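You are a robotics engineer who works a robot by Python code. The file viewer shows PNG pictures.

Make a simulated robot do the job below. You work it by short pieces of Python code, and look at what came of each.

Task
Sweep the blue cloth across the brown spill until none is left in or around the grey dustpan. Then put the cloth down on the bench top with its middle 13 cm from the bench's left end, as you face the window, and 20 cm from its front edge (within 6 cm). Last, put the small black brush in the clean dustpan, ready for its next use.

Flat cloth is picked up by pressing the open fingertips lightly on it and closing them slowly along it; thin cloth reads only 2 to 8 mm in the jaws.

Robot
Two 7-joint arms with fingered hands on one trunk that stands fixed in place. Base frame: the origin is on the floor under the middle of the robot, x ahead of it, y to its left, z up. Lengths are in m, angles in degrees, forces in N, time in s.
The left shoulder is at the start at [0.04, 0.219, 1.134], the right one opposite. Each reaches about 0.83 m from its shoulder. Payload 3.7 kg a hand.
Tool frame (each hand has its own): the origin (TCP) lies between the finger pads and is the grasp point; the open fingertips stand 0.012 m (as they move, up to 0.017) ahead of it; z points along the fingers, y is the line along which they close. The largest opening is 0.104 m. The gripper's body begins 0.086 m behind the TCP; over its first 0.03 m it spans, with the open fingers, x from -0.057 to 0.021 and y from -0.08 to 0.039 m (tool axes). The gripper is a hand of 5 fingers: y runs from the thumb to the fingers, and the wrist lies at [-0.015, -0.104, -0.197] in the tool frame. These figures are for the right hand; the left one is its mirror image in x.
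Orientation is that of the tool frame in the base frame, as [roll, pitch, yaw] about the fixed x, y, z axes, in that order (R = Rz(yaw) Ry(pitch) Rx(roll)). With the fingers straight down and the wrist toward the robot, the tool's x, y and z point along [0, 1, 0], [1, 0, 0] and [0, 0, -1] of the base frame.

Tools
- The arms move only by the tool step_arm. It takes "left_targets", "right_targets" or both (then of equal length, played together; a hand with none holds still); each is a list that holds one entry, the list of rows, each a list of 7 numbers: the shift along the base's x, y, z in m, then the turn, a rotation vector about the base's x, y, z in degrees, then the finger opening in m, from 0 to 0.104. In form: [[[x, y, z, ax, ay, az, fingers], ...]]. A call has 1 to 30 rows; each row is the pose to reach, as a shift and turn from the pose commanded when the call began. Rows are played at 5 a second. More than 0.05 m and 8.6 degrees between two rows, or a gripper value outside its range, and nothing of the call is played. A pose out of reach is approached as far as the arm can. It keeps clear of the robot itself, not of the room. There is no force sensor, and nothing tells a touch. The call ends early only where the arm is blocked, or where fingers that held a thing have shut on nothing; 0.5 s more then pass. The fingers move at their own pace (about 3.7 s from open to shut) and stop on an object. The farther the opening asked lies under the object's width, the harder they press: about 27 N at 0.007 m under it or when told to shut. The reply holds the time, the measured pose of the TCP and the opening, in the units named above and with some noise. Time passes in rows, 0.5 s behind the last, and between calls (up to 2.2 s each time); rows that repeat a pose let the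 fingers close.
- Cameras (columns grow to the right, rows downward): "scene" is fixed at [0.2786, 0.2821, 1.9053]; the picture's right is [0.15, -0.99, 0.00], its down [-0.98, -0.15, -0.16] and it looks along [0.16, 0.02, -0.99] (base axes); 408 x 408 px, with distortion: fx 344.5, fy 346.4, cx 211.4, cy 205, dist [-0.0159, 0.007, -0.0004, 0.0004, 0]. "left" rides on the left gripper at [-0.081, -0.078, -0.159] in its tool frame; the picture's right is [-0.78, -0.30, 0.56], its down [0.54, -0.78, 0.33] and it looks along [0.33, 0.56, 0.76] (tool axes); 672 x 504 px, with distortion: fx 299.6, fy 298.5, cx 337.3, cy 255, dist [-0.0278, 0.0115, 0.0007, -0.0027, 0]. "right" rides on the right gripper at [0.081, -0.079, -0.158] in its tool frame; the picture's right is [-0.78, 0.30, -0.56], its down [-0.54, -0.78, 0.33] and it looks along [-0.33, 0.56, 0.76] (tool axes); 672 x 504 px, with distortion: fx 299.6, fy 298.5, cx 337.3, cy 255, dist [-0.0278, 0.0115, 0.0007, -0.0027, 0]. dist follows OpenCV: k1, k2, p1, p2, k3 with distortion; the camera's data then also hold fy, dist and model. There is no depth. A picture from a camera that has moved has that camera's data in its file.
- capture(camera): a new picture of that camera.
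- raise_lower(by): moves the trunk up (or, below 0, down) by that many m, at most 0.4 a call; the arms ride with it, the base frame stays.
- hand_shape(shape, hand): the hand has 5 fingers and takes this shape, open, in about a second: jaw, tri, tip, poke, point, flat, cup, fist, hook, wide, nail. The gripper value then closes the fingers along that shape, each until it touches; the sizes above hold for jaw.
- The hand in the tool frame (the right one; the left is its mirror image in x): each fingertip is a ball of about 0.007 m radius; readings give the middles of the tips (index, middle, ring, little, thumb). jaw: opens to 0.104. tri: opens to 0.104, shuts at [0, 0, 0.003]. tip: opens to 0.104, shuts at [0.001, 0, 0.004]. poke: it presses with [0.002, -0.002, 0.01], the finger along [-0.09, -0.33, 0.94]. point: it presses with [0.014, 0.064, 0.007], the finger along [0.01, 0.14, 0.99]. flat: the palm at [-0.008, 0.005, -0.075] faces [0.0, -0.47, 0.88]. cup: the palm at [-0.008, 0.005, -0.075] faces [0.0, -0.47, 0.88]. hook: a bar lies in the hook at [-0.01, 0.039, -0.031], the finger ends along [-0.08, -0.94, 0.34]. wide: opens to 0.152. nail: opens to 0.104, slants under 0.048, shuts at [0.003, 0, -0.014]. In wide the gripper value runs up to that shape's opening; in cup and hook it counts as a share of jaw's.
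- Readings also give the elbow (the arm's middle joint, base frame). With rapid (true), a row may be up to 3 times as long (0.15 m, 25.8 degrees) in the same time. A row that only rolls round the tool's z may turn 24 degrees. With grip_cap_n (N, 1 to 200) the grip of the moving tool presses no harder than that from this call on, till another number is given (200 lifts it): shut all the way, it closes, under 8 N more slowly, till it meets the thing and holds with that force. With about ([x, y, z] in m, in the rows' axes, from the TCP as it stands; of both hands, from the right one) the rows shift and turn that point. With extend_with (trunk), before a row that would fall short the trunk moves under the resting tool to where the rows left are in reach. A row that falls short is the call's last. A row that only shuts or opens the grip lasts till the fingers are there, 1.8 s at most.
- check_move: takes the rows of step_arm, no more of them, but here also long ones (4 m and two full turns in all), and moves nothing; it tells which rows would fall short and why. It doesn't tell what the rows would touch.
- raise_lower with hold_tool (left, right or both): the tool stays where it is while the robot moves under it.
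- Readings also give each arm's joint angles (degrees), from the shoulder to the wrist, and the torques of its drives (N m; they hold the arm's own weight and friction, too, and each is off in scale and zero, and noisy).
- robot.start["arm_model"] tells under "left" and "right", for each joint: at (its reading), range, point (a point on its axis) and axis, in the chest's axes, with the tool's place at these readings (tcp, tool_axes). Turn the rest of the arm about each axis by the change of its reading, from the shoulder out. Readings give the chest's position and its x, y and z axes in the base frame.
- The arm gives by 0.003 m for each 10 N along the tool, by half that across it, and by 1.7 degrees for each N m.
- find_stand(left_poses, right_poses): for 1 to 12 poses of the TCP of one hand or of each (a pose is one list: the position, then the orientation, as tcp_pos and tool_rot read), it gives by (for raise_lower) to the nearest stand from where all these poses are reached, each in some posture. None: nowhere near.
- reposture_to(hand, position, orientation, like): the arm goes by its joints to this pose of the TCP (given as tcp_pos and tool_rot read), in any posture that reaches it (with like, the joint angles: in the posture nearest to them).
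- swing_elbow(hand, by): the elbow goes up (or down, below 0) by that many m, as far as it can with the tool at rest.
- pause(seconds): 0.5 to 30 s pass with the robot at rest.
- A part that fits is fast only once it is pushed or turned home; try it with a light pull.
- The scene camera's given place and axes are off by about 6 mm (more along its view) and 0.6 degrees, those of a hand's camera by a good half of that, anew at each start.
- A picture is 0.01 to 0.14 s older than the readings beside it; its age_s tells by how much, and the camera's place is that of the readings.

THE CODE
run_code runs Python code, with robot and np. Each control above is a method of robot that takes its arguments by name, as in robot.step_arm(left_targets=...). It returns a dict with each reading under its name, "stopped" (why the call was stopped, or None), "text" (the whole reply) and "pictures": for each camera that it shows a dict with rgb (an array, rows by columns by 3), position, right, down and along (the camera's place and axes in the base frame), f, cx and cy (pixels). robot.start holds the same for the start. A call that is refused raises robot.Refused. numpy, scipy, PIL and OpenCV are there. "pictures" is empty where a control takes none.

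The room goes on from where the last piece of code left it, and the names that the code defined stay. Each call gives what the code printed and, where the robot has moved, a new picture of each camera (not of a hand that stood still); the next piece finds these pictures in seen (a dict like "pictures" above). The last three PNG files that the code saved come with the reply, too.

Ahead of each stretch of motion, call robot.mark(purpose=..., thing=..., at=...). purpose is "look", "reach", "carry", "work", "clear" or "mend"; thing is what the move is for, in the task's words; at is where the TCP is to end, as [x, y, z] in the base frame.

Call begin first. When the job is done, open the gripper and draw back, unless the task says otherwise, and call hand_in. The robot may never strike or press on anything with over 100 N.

Request:
begin()

```text
The code runs in /workdir/runs/start0.
time: 0.0
left_tcp_pos: [0.3265, 0.431, 1.1754]
left_tool_rot: [-179.9, 0.2, 90.0]
left_gripper_width: 0.1036
left_shape: jaw
left_fingertips: [[-0.0063, 0.0583, 0.0027], [0.0111, 0.059, 0.0039], [0.0278, 0.0604, -0.0004], [0.0436, 0.0573, -0.0186], [0.0007, -0.0589, 0.002]]
left_joint angles: [3.0, 90.7, 49.6, 111.9, 96.5, -104.2, 23.1]
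left_joint torques: [4.94, 9.97, 3.54, -0.85, -0.2, 1.03, -0.11]
left_elbow: [0.0526, 0.5362, 1.1521]
right_tcp_pos: [0.3587, 0.045, 1.2101]
right_tool_rot: [-179.9, -0.1, 89.8]
right_gripper_width: 0.1039
right_shape: jaw
right_fingertips: [[0.0055, 0.0585, 0.0023], [-0.0109, 0.06, 0.0037], [-0.0288, 0.0584, 0.0006], [-0.0432, 0.0568, -0.0195], [0.0004, -0.0581, 0.002]]
right_joint angles: [137.9, 11.6, -85.3, 99.5, -78.3, 94.9, -91.1]
right_joint torques: [9.12, 2.11, 3.71, -4.39, -0.86, -0.2, -0.18]
right_elbow: [0.249, -0.2665, 1.3669]
trunk travel left (down, up): [-0.371, 0.1]
chest position: [-0.0001, 0.0018, 1.1337]
chest axes: [[1.0, 0.0, -0.0006], [0.0, 1.0, -0.0022], [0.0006, 0.0022, 1.0]]
at 0 s; pictures: scene, right, left
```

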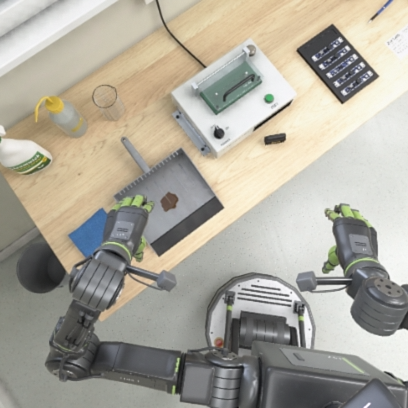

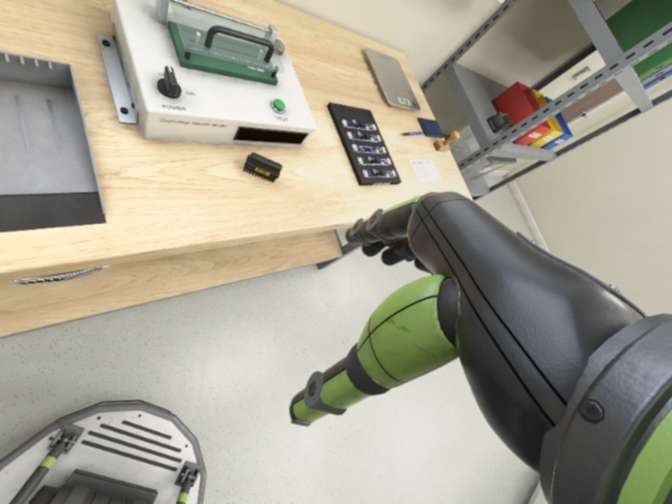

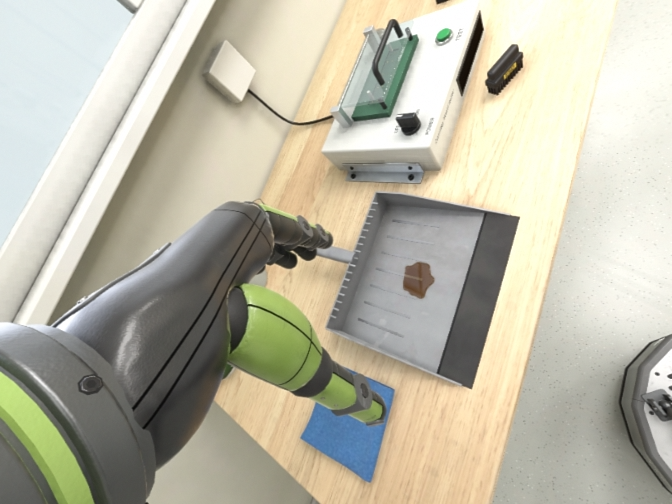

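```python
import numpy as np, cv2
from PIL import Image
S=robot.start
print(S.keys())
for k,v in S.items():
    if k not in('pictures',): print(k, v)
for c,p in S['pictures'].items():
    print(c,{k:(v if k!='rgb' else v.shape) for k,v in p.items()})
def up(p,name,box=None,s=3):
    im=Image.fromarray(np.asarray(p['rgb']).astype(np.uint8))
    if box: im=im.crop(box)
    im=im.resize((int(im.width*s),int(im.height*s)),Image.BICUBIC); im.save(name)
up(S['pictures']['scene'],'s.png',s=3)
up(S['pictures']['left'],'l.png',s=2)
up(S['pictures']['right'],'r.png',s=2)
```

```text
dict_keys(['stopped', 'text', 'time', 'left_tcp_pos', 'left_tool_rot', 'left_gripper_width', 'left_shape', 'left_fingertips', 'left_joint angles', 'left_joint torques', 'left_elbow', 'right_tcp_pos', 'right_tool_rot', 'right_gripper_width', 'right_shape', 'right_fingertips', 'right_joint angles', 'right_joint torques', 'right_elbow', 'trunk travel left (down, up)', 'chest position', 'chest axes', 'pictures', 'arm_model'])
stopped None
text time: 0.0
left_tcp_pos: [0.3265, 0.431, 1.1754]
left_tool_rot: [-179.9, 0.2, 90.0]
left_gripper_width: 0.1036
left_shape: jaw
left_fingertips: [[-0.0063, 0.0583, 0.0027], [0.0111, 0.059, 0.0039], [0.0278, 0.0604, -0.0004], [0.0436, 0.0573, -0.0186], [0.0007, -0.0589, 0.002]]
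left_joint angles: [3.0, 90.7, 49.6, 111.9, 96.5, -104.2, 23.1]
left_joint torques: [4.94, 9.97, 3.54, -0.85, -0.2, 1.03, -0.11]
left_elbow: [0.0526, 0.5362, 1.1521]
right_tcp_pos: [0.3587, 0.045, 1.2101]
right_tool_rot: [-179.9, -0.1, 89.8]
right_gripper_width: 0.1039
right_shape: jaw
right_fingertips: [[0.0055, 0.0585, 0.0023], [-0.0109, 0.06, 0.0037], [-0.0288, 0.0584, 0.0006], [-0.0432, 0.0568, -0.0195], [0.0004, -0.0581, 0.002]]
right_joint angles: [137.9, 11.6, -85.3, 99.5, -78.3, 94.9, -91.1]
right_joint torques: [9.12, 2.11, 3.71, -4.39, -0.86, -0.2, -0.18]
right_elbow: [0.249, -0.2665, 1.3669]
trunk travel left (down, up): [-0.371, 0.1]
chest position: [-0.0001, 0.0018, 1.1337]
chest axes: [[1.0, 0.0, -0.0006], [0.0, 1.0, -0.0022], [0.0006, 0.0022, 1.0]]
time 0.0
left_tcp_pos [0.3265, 0.431, 1.1754]
left_tool_rot [-179.9, 0.2, 90.0]
left_gripper_width 0.1036
left_shape jaw
left_fingertips [[-0.0063, 0.0583, 0.0027], [0.0111, 0.059, 0.0039], [0.0278, 0.0604, -0.0004], [0.0436, 0.0573, -0.0186], [0.0007, -0.0589, 0.002]]
left_joint angles [3.0, 90.7, 49.6, 111.9, 96.5, -104.2, 23.1]
left_joint torques [4.94, 9.97, 3.54, -0.85, -0.2, 1.03, -0.11]
left_elbow [0.0526, 0.5362, 1.1521]
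right_tcp_pos [0.3587, 0.045, 1.2101]
right_tool_rot [-179.9, -0.1, 89.8]
right_gripper_width 0.1039
right_shape jaw
right_fingertips [[0.0055, 0.0585, 0.0023], [-0.0109, 0.06, 0.0037], [-0.0288, 0.0584, 0.0006], [-0.0432, 0.0568, -0.0195], [0.0004, -0.0581, 0.002]]
right_joint angles [137.9, 11.6, -85.3, 99.5, -78.3, 94.9, -91.1]
right_joint torques [9.12, 2.11, 3.71, -4.39, -0.86, -0.2, -0.18]
right_elbow [0.249, -0.2665, 1.3669]
trunk travel left (down, up) [-0.371, 0.1]
chest position [-0.0001, 0.0018, 1.1337]
chest axes [[1.0, 0.0, -0.0006], [0.0, 1.0, -0.0022], [0.0006, 0.0022, 1.0]]
arm_model {'left': {'at': [2.96, 90.73, 49.6, 111.86, 96.45, -104.21, 23.1], 'range': [[-66.0, 170.0], [-23.0, 147.0], [-147.0, 147.0], [2.0, 144.0], [-164.0, 164.0], [-115.0, 115.0], [-172.0, 172.0]], 'point': [[0.0393, 0.1482, 0.0009], [0.0393, 0.2167, 0.0011], [0.0393, 0.3118, 0.0025], [0.0513, 0.5336, 0.0217], [0.1086, 0.5162, 0.0964], [0.2209, 0.44, 0.2421], [0.254, 0.4401, 0.1982]], 'axis': [[0.0, -1.0, -0.0022], [0.9986, -0.0001, 0.0523], [0.0007, -0.9999, -0.0148], [0.7944, 0.0095, -0.6073], [-0.5639, 0.3829, -0.7317], [-0.3134, -0.919, -0.2394], [-0.6022, -0.0025, 0.7983]], 'slides': [False, False, False, False, False, False, False], 'tcp': [0.3254, 0.4256, 0.0449], 'tool_axes': [[0.0002, 1.0, 0.0034], [1.0, -0.0002, 0.0005], [0.0005, 0.0034, -1.0]]}, 'right': {'at': [137.85, 11.61, -85.32, 99.46, -78.32, 94.88, -91.09], 'range': [[-66.0, 170.0], [-23.0, 147.0], [-147.0, 147.0], [2.0, 144.0], [-164.0, 164.0], [-115.0, 115.0], [-172.0, 172.0]], 'point': [[0.0393, -0.1531, 0.0003], [0.0393, -0.2216, 0.0001], [0.1018, -0.2409, 0.0692], [0.2492, -0.2664, 0.2346], [0.2591, -0.1739, 0.2574], [0.2521, 0.0244, 0.274], [0.2852, 0.0245, 0.2301]], 'axis': [[0.0, -1.0, -0.0022], [0.7418,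 0.0015, -0.6706], [0.6569, -0.2028, 0.7262], [-0.7503, -0.0814, 0.656], [-0.035, 0.9959, 0.0835], [-0.7983, 0.0224, -0.6018], [0.602, 0.0028, -0.7985]], 'slides': [False, False, False, False, False, False, False], 'tcp': [0.3566, 0.0401, 0.0769], 'tool_axes': [[0.0011, 1.0, 0.0043], [1.0, -0.0011, 0.0002], [0.0002, 0.0043, -1.0]]}}
scene {'position': array([0.2786, 0.2821, 1.9053]), 'right': array([ 0.1477, -0.989 ,  0.    ]), 'down': array([-0.9758, -0.1457, -0.1633]), 'along': array([ 0.1615,  0.0241, -0.9866]), 'f': 344.5, 'cx': 211.4, 'cy': 205.0, 'fy': 346.4, 'dist': array([-0.0159,  0.007 , -0.0004,  0.0004,  0.    ]), 'model': 'radial', 'age_s': 0.032, 'rgb': (408, 408, 3)}
right {'position': array([0.281 , 0.1273, 1.367 ]), 'right': array([ 0.2956, -0.7768,  0.5559]), 'down': array([-0.7785, -0.5333, -0.331 ]), 'along': array([ 0.5536, -0.335 , -0.7625]), 'f': 299.6, 'cx': 337.3, 'cy': 255.0, 'fy': 298.5, 'dist': array([-0.0278,  0.0115,  0.0007, -0.0027,  0.    ]), 'model': 'radial', 'age_s': 0.028, 'rgb': (504, 672, 3)}
left {'position': array([0.2483, 0.3498, 1.3359]), 'right': array([-0.2967, -0.7773, -0.5547]), 'down': array([-0.7771,  0.5342, -0.3329]), 'along': array([ 0.5551,  0.3323, -0.7625]), 'f': 299.6, 'cx': 337.3, 'cy': 255.0, 'fy': 298.5, 'dist': array([-0.0278,  0.0115,  0.0007, -0.0027,  0.    ]), 'model': 'radial', 'age_s': 0.056, 'rgb': (504, 672, 3)}
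at 0 s; pictures: s.png, l.png, r.png
```

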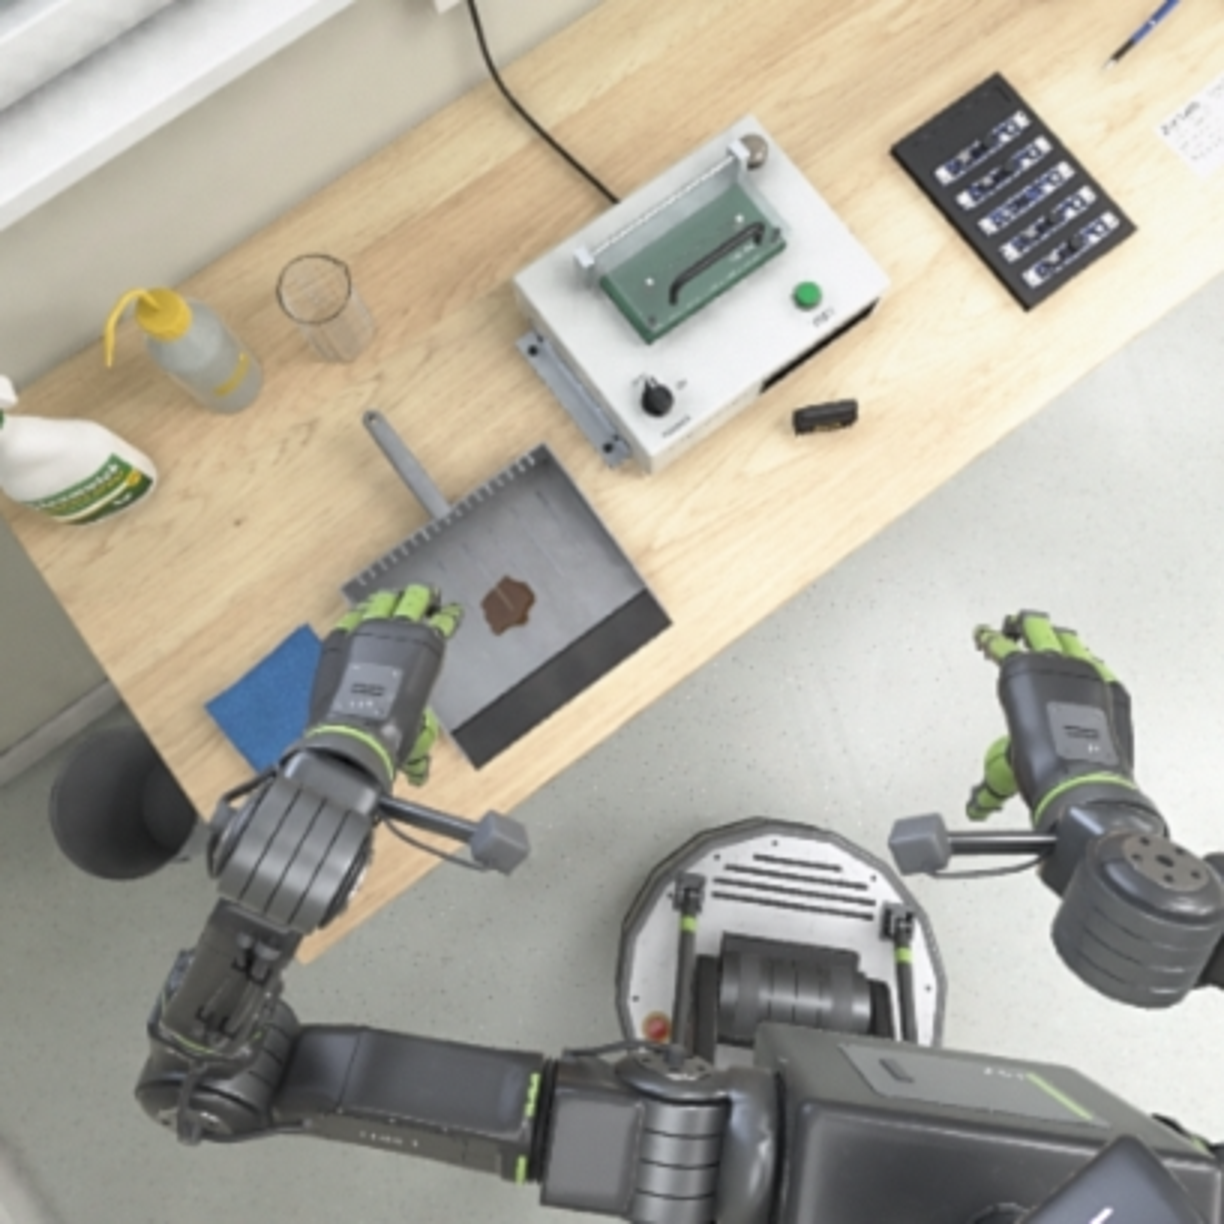

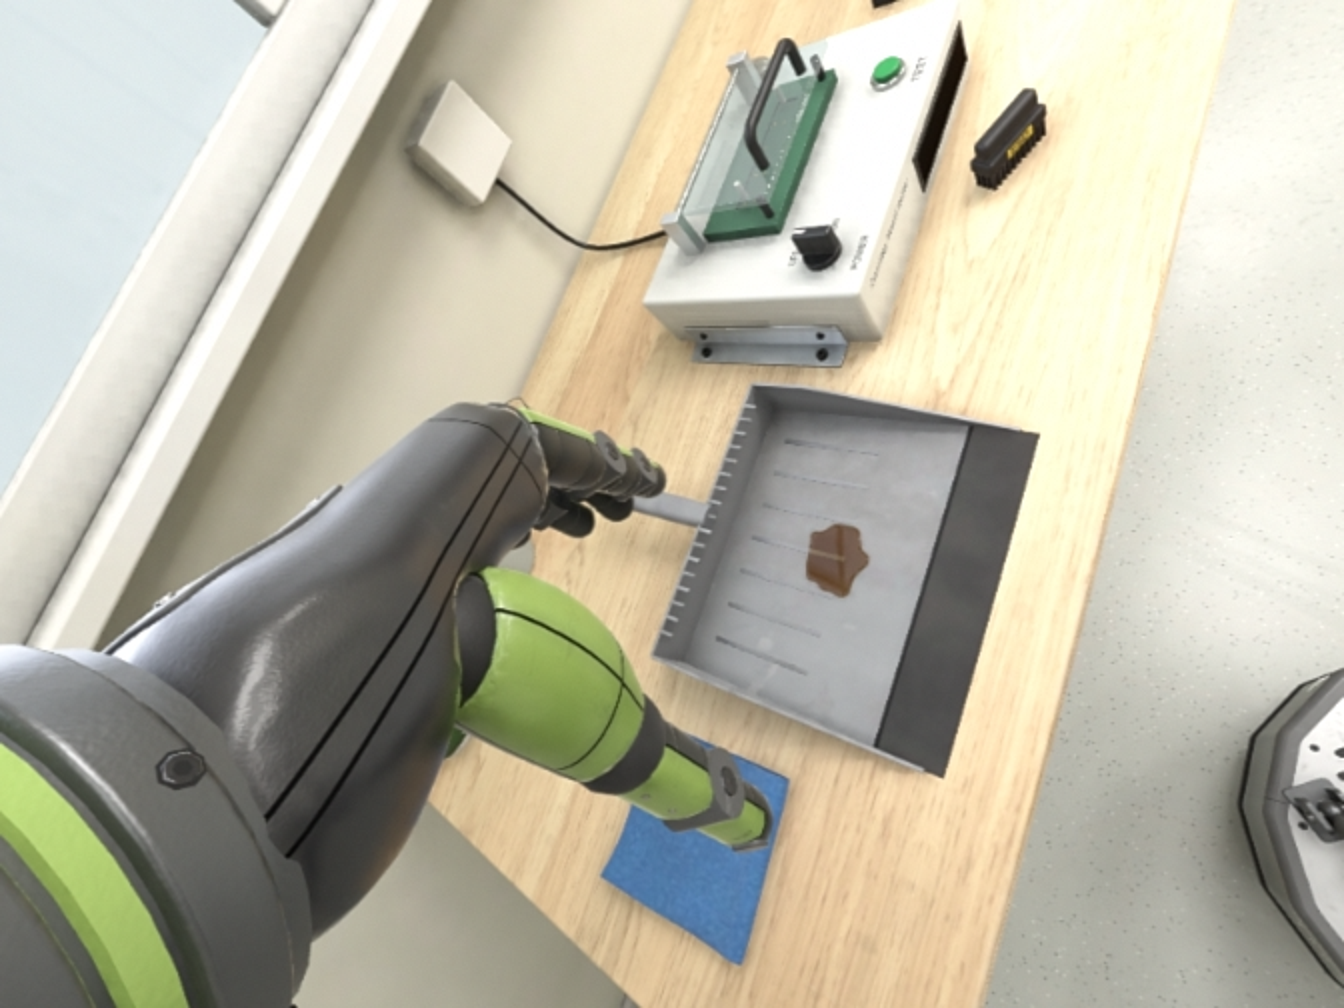

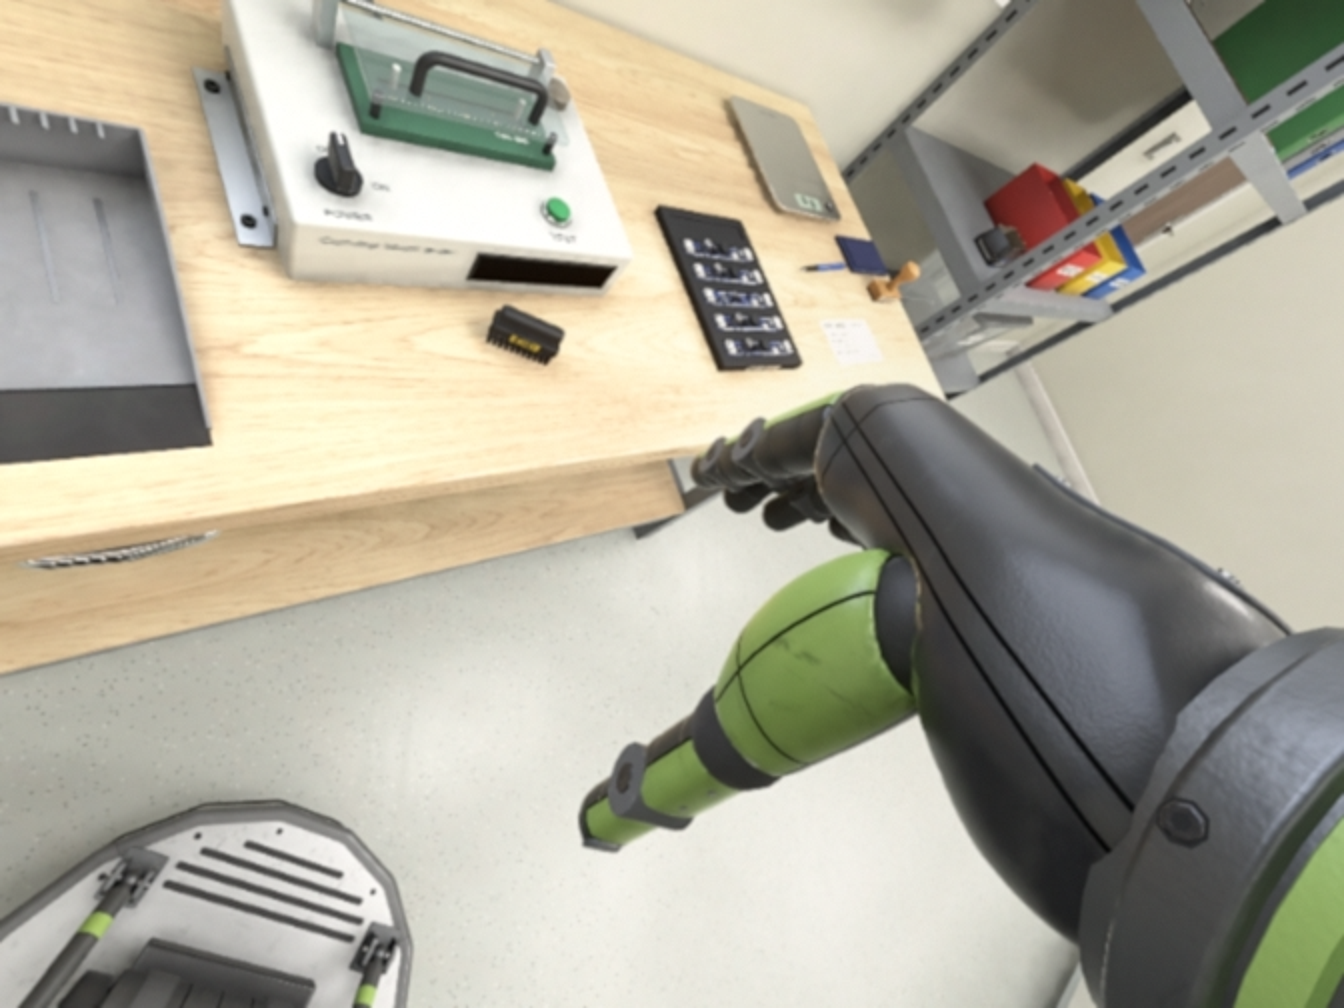

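```python
from scipy.spatial.transform import Rotation as Rot
np.set_printoptions(precision=4,suppress=True)
def K(p): return np.array([[p['f'],0,p['cx']],[0,p.get('fy',p['f']),p['cy']],[0,0,1.]])
def Rm(p): return np.array([p['right'],p['down'],p['along']]).T
def ray(p,uv):
    n=cv2.undistortPoints(np.array([[uv]],float),K(p),np.array(p['dist'],float))[0,0]
    d=Rm(p)@np.array([n[0],n[1],1.]); return np.array(p['position']),d/np.linalg.norm(d)
def onz(p,uv,z):
    o,d=ray(p,uv); return o+d*(z-o[2])/d[2]
def proj(p,X):
    X=np.atleast_2d(X).astype(float)
    c=(X-np.array(p['position']))@Rm(p)
    return cv2.projectPoints(c,np.zeros(3),np.zeros(3),K(p),np.array(p['dist'],float))[0][:,0]
def tri(obs):
    A=np.zeros((3,3));b=np.zeros(3)
    for p,uv in obs:
        o,d=ray(p,uv);M=np.eye(3)-np.outer(d,d);A+=M;b+=M@o
    X=np.linalg.solve(A,b)
    return X,[np.round(proj(p,X)[0]-uv,1) for p,uv in obs]
P0=S['pictures'];sc,L,R=P0['scene'],P0['left'],P0['right']
def u(x,y,s): return np.array([(x+.5)/s-.5,(y+.5)/s-.5])
pts={
'lipR':[(sc,u(671,624,3)),(L,u(1039,434,2)),(R,u(212,445,2))],
'lipL':[(sc,u(477,769,3)),(L,u(943,777,2))],
'backR':[(sc,u(543,444,3)),(L,u(752,385,2)),(R,u(142,128,2))],
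'backL':[(sc,u(341,588,3)),(L,u(652,656,2))],
'clothcorner':[(sc,u(205,706,3)),(L,u(602,876,2))],
'green':[(sc,u(807,294,3)),(L,u(887,70,2)),(R,u(558,210,2))],
'spill':[(sc,u(508,604,3)),(L,u(836,560,2))],
'screw':[(sc,u(609,448,3)),(L,u(822,354,2)),(R,u(248,221,2))],
'screw2':[(sc,u(533,349,3)),(L,u(706,352,2)),(R,u(212,87,2))],
'lipRin':[(sc,u(646,589,3)),(L,u(969,425,2)),(R,u(195,384,2))],
'tray':[(sc,u(1028,310,3)),(R,u(719,371,2))],
'tray2':[(sc,u(1138,229,3)),(R,u(802,366,2))],
}
for k,o in pts.items(): print(k,*tri(o))
up(L,'l.png',(300,170,540,410),5)
up(L,'l2.png',(460,20,560,120),10)
up(R,'r.png',(220,125,310,205),10)
```

```text
lipR [0.4436 0.2639 0.8986] [array([ 2.4, -0.6]), array([-2.3,  1.2]), array([-4.5,  0.2])]
lipL [0.2743 0.4356 0.8908] [array([ 0.5, -0.2]), array([-0.6,  1. ])]
backR [0.5915 0.4122 0.951 ] [array([ 2.2, -1.3]), array([-1.1,  0.7]), array([-5.5, -0.1])]
backL [0.4212 0.58   0.9551] [array([ 0.8, -0.5]), array([-0.8,  1.6])]
clothcorner [0.2965 0.6976 0.9233] [array([ 0.6, -1.1]), array([-0.1,  2.5])]
green [0.7606 0.1799 0.9841] [array([3. , 0.1]), array([-2.4,  0.4]), array([-3.4, -0.5])]
spill [0.4355 0.4289 0.907 ] [array([1. , 0.1]), array([-1.6,  1. ])]
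screw [0.6086 0.352  0.91  ] [array([ 2. , -0.7]), array([-1.2,  0.8]), array([-3.3, -0.3])]
screw2 [0.7019 0.4442 0.9079] [array([ 2.2, -0.7]), array([-1.1,  1.3]), array([-3. , -0.9])]
lipRin [0.4736 0.295  0.9057] [array([ 1.8, -0.8]), array([-0.8,  1.2]), array([-3.7, -0.3])]
tray [ 0.8132 -0.0529  0.9136] [array([2.5, 0.3]), array([-2.7, -1.7])]
tray2 [ 0.911  -0.1542  0.926 ] [array([2.6, 0.6]), array([-2.4, -1.9])]
at 0 s; pictures: l.png, l2.png, r.png
```

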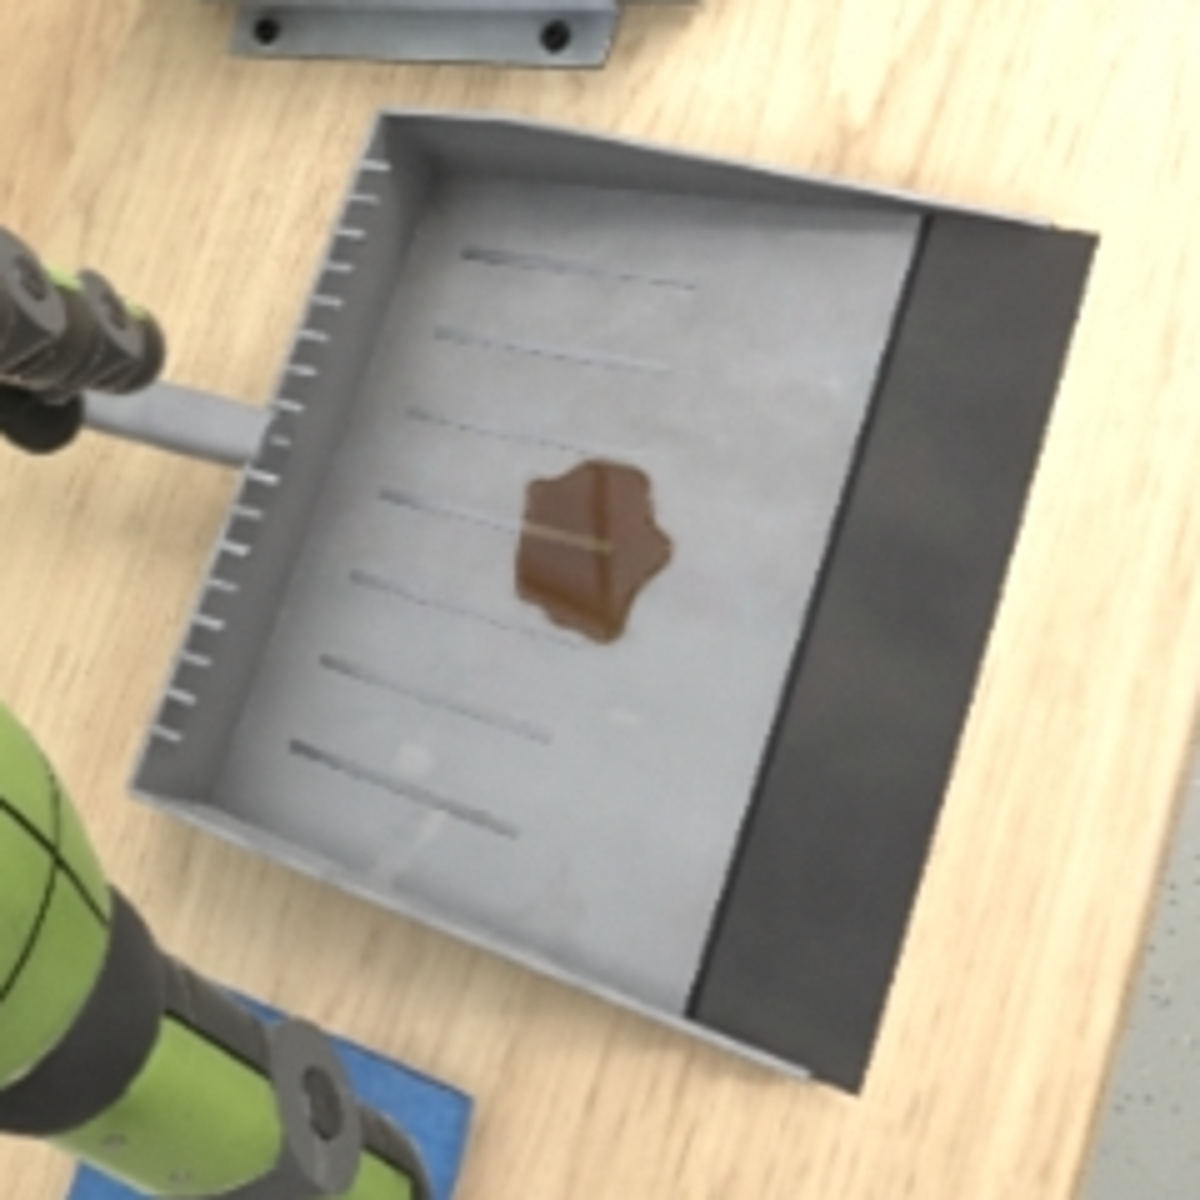

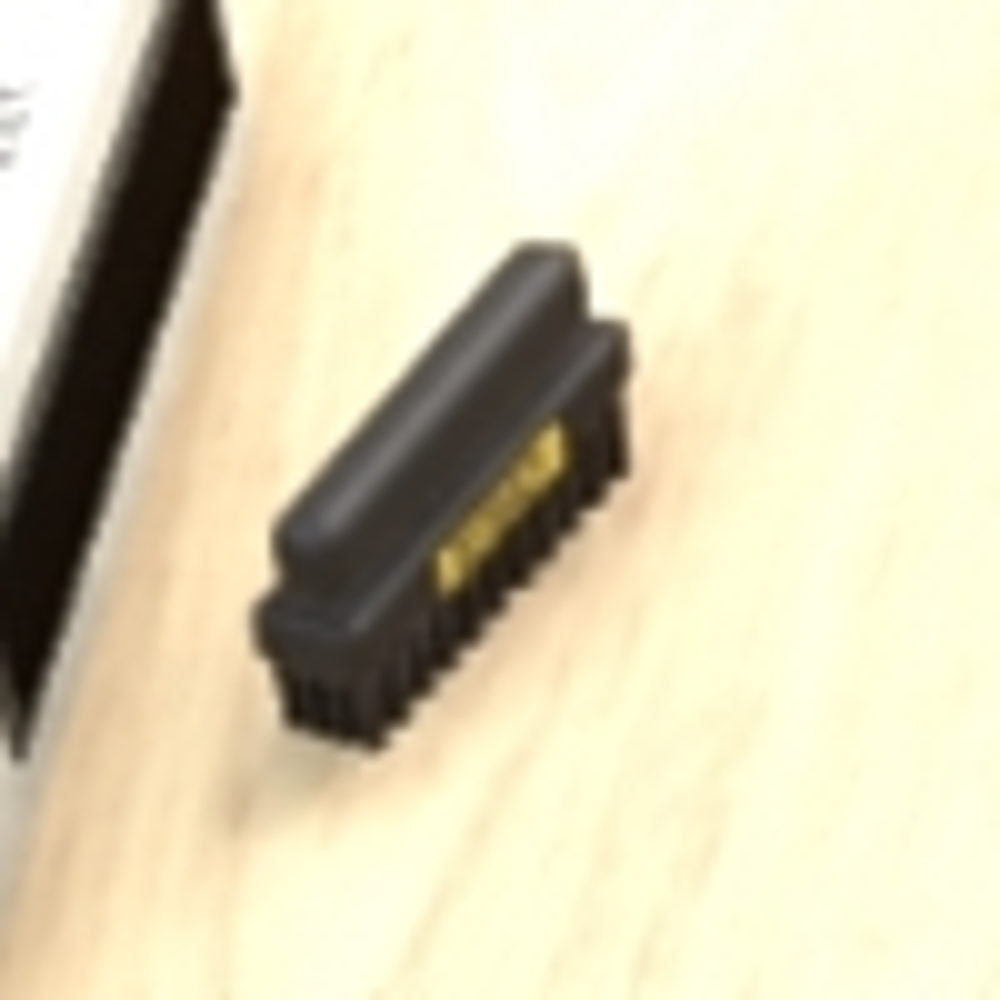

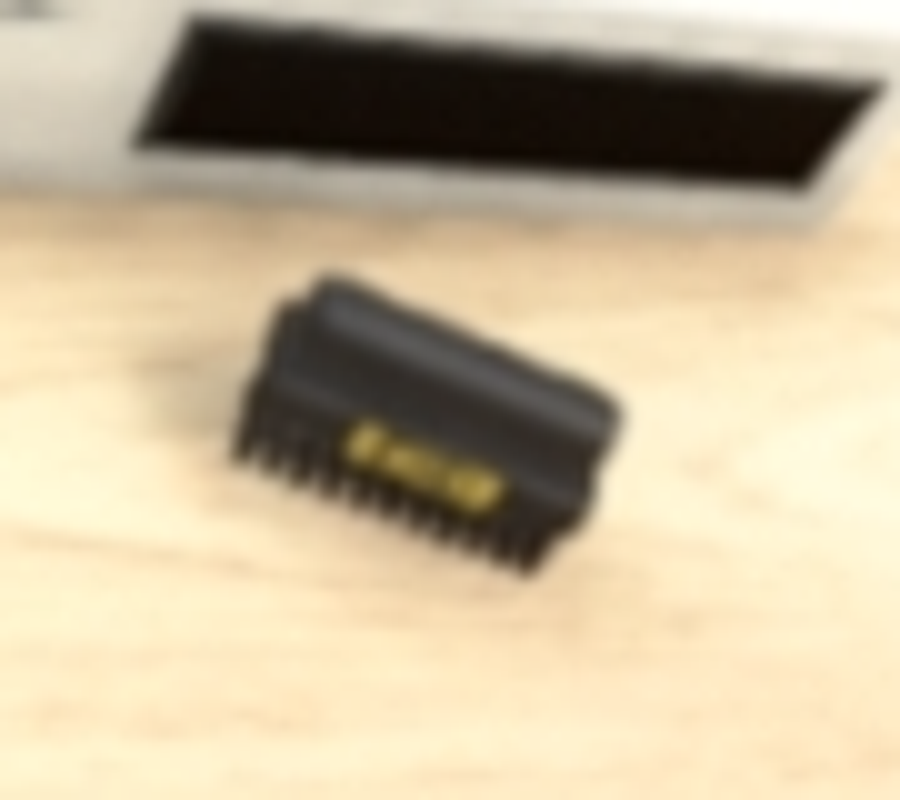

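```python
def ortho(p,z,xr,yr,res=0.001,M=None,O=None):
    # picture: up = +a, left = +b
    xs=np.arange(xr[1],xr[0],-res); ys=np.arange(yr[1],yr[0],-res)
    X,Y=np.meshgrid(xs,ys,indexing='ij')
    Pn=np.stack([X,Y,np.full_like(X,z)],-1).reshape(-1,3)
    if M is not None: Pn=Pn@M.T+O
    c=(Pn-np.array(p['position']))@Rm(p)
    x=c[:,0]/c[:,2];y=c[:,1]/c[:,2];r2=x*x+y*y;k1,k2,p1,p2,k3=p['dist']
    q=1+k1*r2+k2*r2*r2
    xd=x*q+2*p1*x*y+p2*(r2+2*x*x); yd=y*q+p1*(r2+2*y*y)+2*p2*x*y
    U=(p['f']*xd+p['cx']);V=(p['fy']*yd+p['cy']);U[c[:,2]<=0]=-1
    return cv2.remap(np.asarray(p['rgb']).astype(np.uint8),U.reshape(X.shape).astype(np.float32),V.reshape(X.shape).astype(np.float32),cv2.INTER_CUBIC)
ims=[ortho(p,0.902,(0.0,0.9),(0.0,0.9)) for p in (sc,L,R)]
for i,n in enumerate('abc'): Image.fromarray(ims[i]).save(n+'.png')
```

```text
at 0 s; pictures: a.png, b.png, c.png
```

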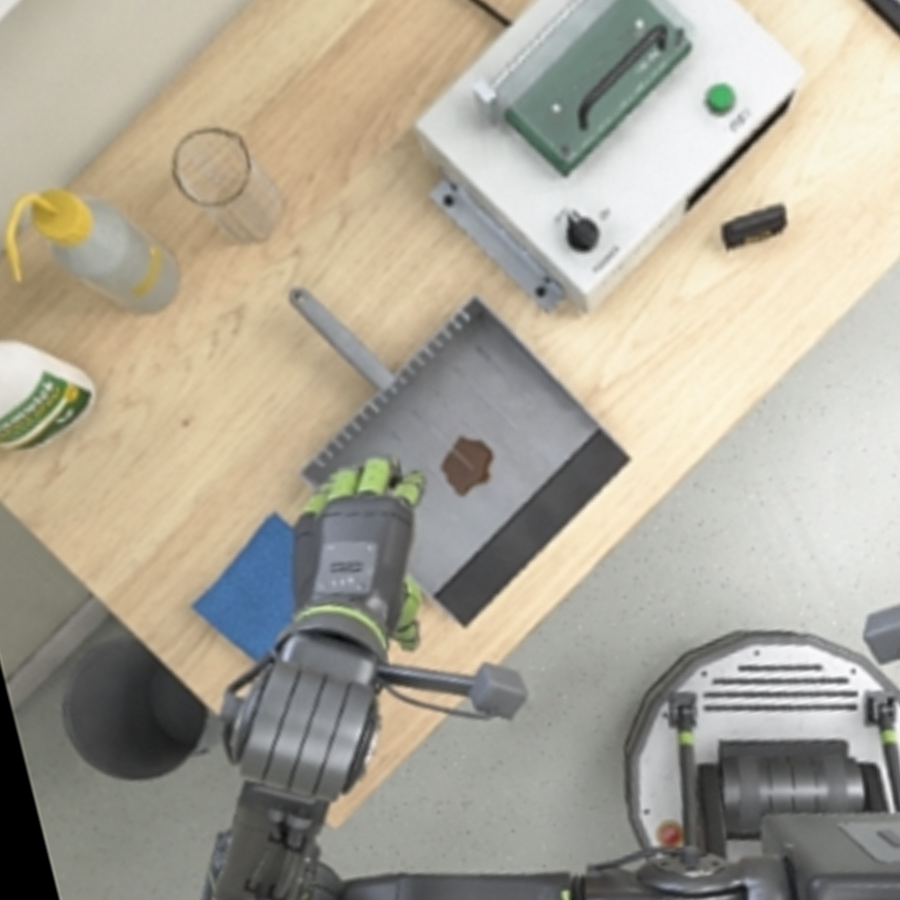

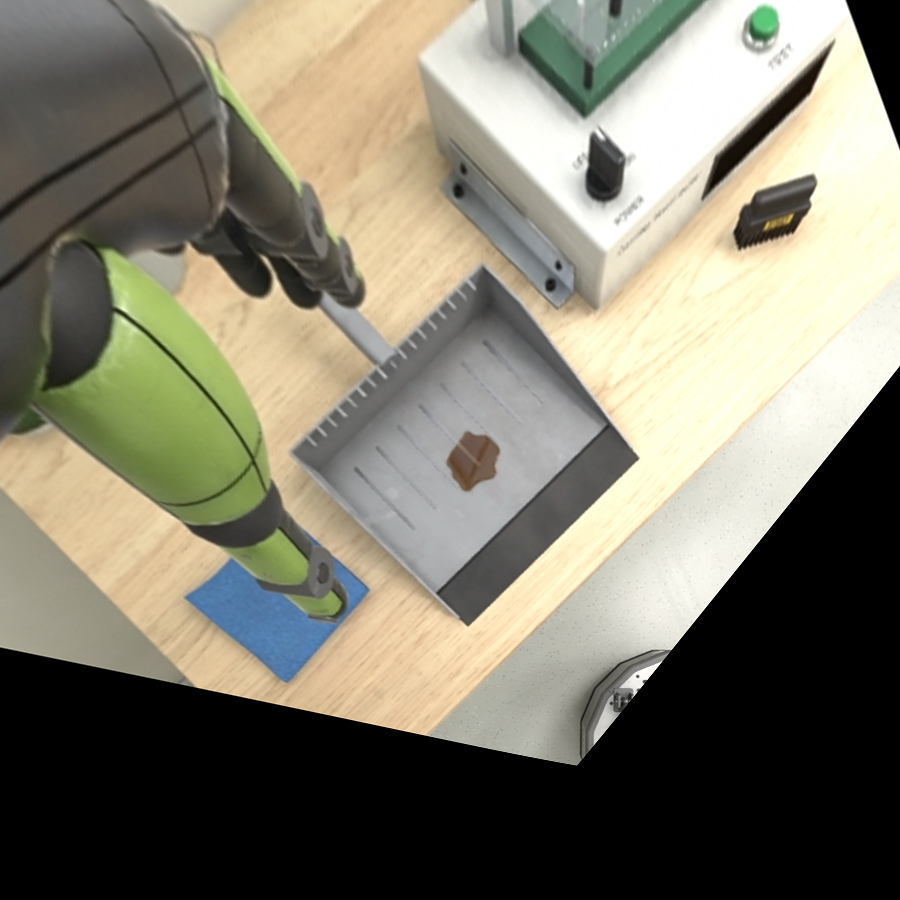

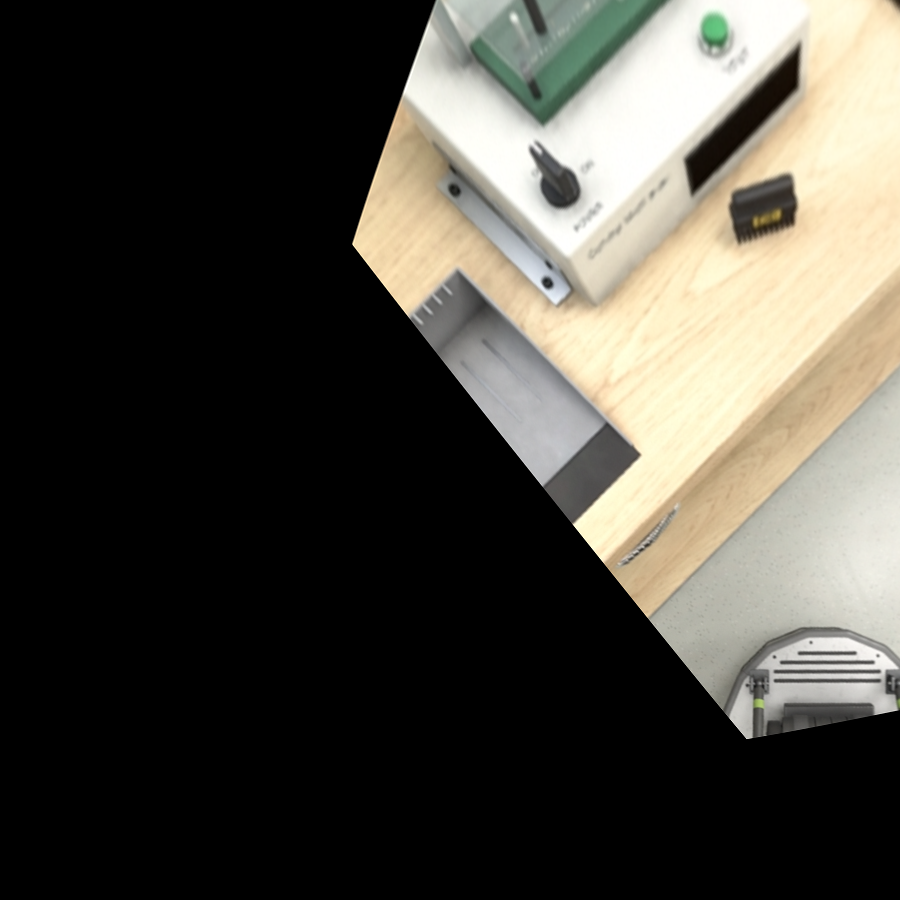

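```python
def RE(e): return Rot.from_euler('xyz',e,degrees=True)
def down(yaw): return RE([180,0,90+yaw])
cmd={'left':[np.array(S['left_tcp_pos']),down(0),0.104],'right':[np.array(S['right_tcp_pos']),down(0),0.104]}
def row(h,p,r,g):
    p0,r0,_=cmd[h]
    return [*map(float,np.array(p)-p0),*map(float,(r*r0.inv()).as_rotvec(degrees=True)),float(g)]
def chk(h,poses):
    r=robot.check_move(**{h+'_targets':[[row(h,*q) for q in poses]]}); print(r['text']); return r
chk('left',[([0.305,0.621,1.0],down(45),.06),([0.305,0.621,.912],down(45),.06),([0.305,0.621,1.04],down(45),.06),([0.40,0.39,1.04],down(45),.06),([0.39,0.38,.915],down(45),.06),([0.48,0.47,.915],down(45),.06),([0.305,0.621,1.04],down(45),.06),([0.675,0.135,1.04],down(17),.06),([0.675,0.135,.93],down(17),.06)])
chk('right',[([0.675,0.135,1.04],down(17),.06),([0.675,0.135,.93],down(17),.06),([0.45,0.42,1.0],down(45),.06),([0.45,0.42,.93],down(45),.06)])
print(robot.find_stand(left_poses=[[0.305,0.621,.912,180,0,135],[0.39,0.38,.915,180,0,135],[0.48,0.47,.915,180,0,135],[0.40,0.39,1.04,180,0,135],[0.675,0.135,.93,180,0,107]])['text'])
```

```text
every row is in reach
left fingertips at the last pose, as now bent (base frame): [[0.732, 0.145, 0.929], [0.728, 0.161, 0.928], [0.724, 0.178, 0.932], [0.717, 0.191, 0.951], [0.618, 0.116, 0.93]]
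right hand would fall short: row 1, 2, 3, 4 (row 1: joint 2 at its end (1 is at the shoulder); short by 0.022 m and 1.0 degrees; no clear posture reaches the last pose from here; with extend_with the robot looks for a place from which the rows are in reach)
right fingertips at the last pose, as now bent (base frame): [[0.485, 0.464, 0.927], [0.498, 0.453, 0.926], [0.51, 0.441, 0.93], [0.519, 0.429, 0.949], [0.407, 0.377, 0.928]]
by: 0.0
at 0 s; pictures: scene
```

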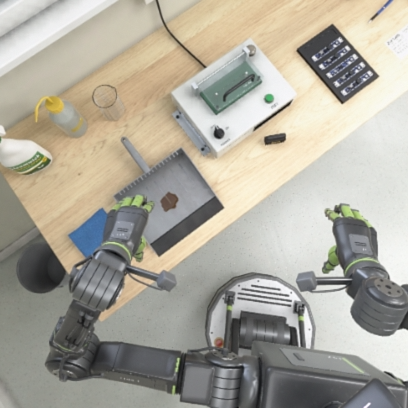

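```python
from scipy.spatial.transform import Slerp
log=[]; shots=[('scene',sc,None),('left',L,S),('right',R,S)]
def play(h,poses,quiet=False,**kw):
    rows=[row(h,*q) for q in poses]
    r=robot.step_arm(**{h+'_targets':[rows]},**kw)
    cmd[h]=[np.array(poses[-1][0],float),poses[-1][1],poses[-1][2]]
    log.append(r)
    if r['stopped'] or 'short' in r['text']: print('!!',r['text'])
    elif not quiet:
        print('t',r['time'],'cmd',cmd[h][0],'tcp',r[h+'_tcp_pos'],r[h+'_tool_rot'],'w',r[h+'_gripper_width'])
        print('  tips',r[h+'_fingertips']);print('  q',r[h+'_joint angles'],'tau',r[h+'_joint torques'],'chest',r['chest position'])
    return r
def ease(t): return t*t*(3-2*t)
def line(h,p,r=None,g=None,n=None,v=0.035,w=6.5,start=None):
    p0,r0,g0=start or cmd[h]; p=np.array(p,float); r=r0 if r is None else r; g=g0 if g is None else g
    if n is None: n=max(2,int(np.ceil(1.5*max(np.linalg.norm(p-p0)/v,np.degrees((r*r0.inv()).magnitude())/w))))
    sl=Slerp([0,1],Rot.concatenate([r0,r]))
    return [(p0+(p-p0)*s,sl(s),g0+(g-g0)*s) for s in ease(np.arange(1,n+1)/n)]
def bez(h,ctrl,r=None,g=None,n=None,v=0.04,w=7,start=None):
    p0,r0,g0=start or cmd[h]; r=r0 if r is None else r; g=g0 if g is None else g
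    C=np.array([p0]+[np.array(c,float) for c in ctrl])
    def B(t):
        Q=C.copy()
        while len(Q)>1: Q=Q[:-1]*(1-t)+Q[1:]*t
        return Q[0]
    ts=np.linspace(0,1,200);Pp=np.array([B(t) for t in ts]);d=np.r_[0,np.cumsum(np.linalg.norm(np.diff(Pp,axis=0),axis=1))]
    if n is None: n=max(2,int(np.ceil(1.5*max(d[-1]/v,np.degrees((r*r0.inv()).magnitude())/w))))
    sl=Slerp([0,1],Rot.concatenate([r0,r]))
    return [(B(np.interp(s*d[-1],d,ts)),sl(s),g0+(g-g0)*s) for s in ease(np.arange(1,n+1)/n)]
robot.mark(purpose='reach',thing='blue cloth',at=[0.305,0.621,0.915])
r=play('left',bez('left',[[0.305,0.621,1.12],[0.305,0.621,0.975]],down(45),0.06))
print(r['pictures'].keys())
```

```text
t 3.5 cmd [0.305 0.621 0.975] tcp [0.3048, 0.6187, 0.9777] [-179.8, 0.1, 134.8] w 0.0591
  tips [[-0.0063, 0.0366, 0.0035], [0.0112, 0.0367, 0.0043], [0.0273, 0.0382, 0.0003], [0.0416, 0.039, -0.012], [0.0, -0.037, 0.0031]]
  q [-14.4, 57.4, 57.0, 110.2, 45.1, -101.5, 24.2] tau [4.08, 10.96, 3.66, 4.19, -0.17, 0.94, -0.06] chest [-0.0004, 0.002, 1.1334]
dict_keys([])
at 4 s; pictures: scene, left
```

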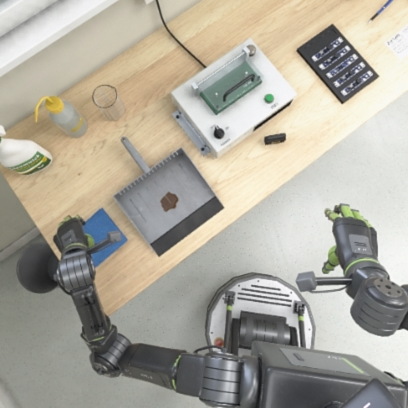

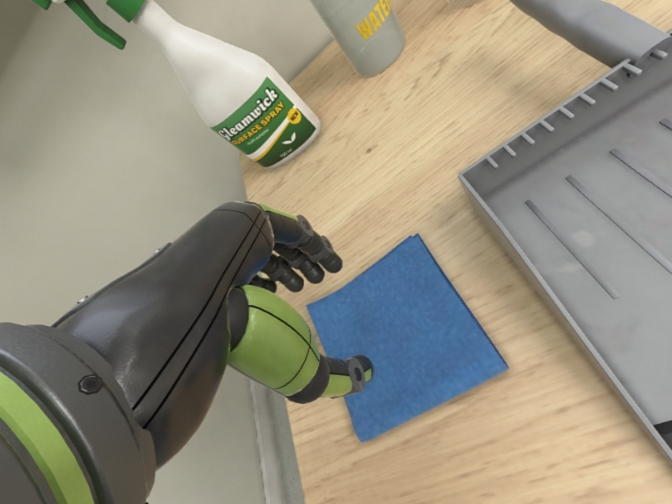

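```python
L1=seen['left'];sc1=seen['scene'];r1=r
c=robot.capture(camera='left');print(c['text']);L1b=c['pictures']['left']
print(L1['position'],L1b['position'])
up(L1,'a.png',(280,210,540,460),4)
up(L1,'b.png',(432,20,672,320),4)
up(L,'c.png',(280,240,480,500),4)
```

```text
taken
[0.3065 0.507  1.1363] [0.3065 0.507  1.1363]
at 4 s; pictures: a.png, b.png, c.png
```

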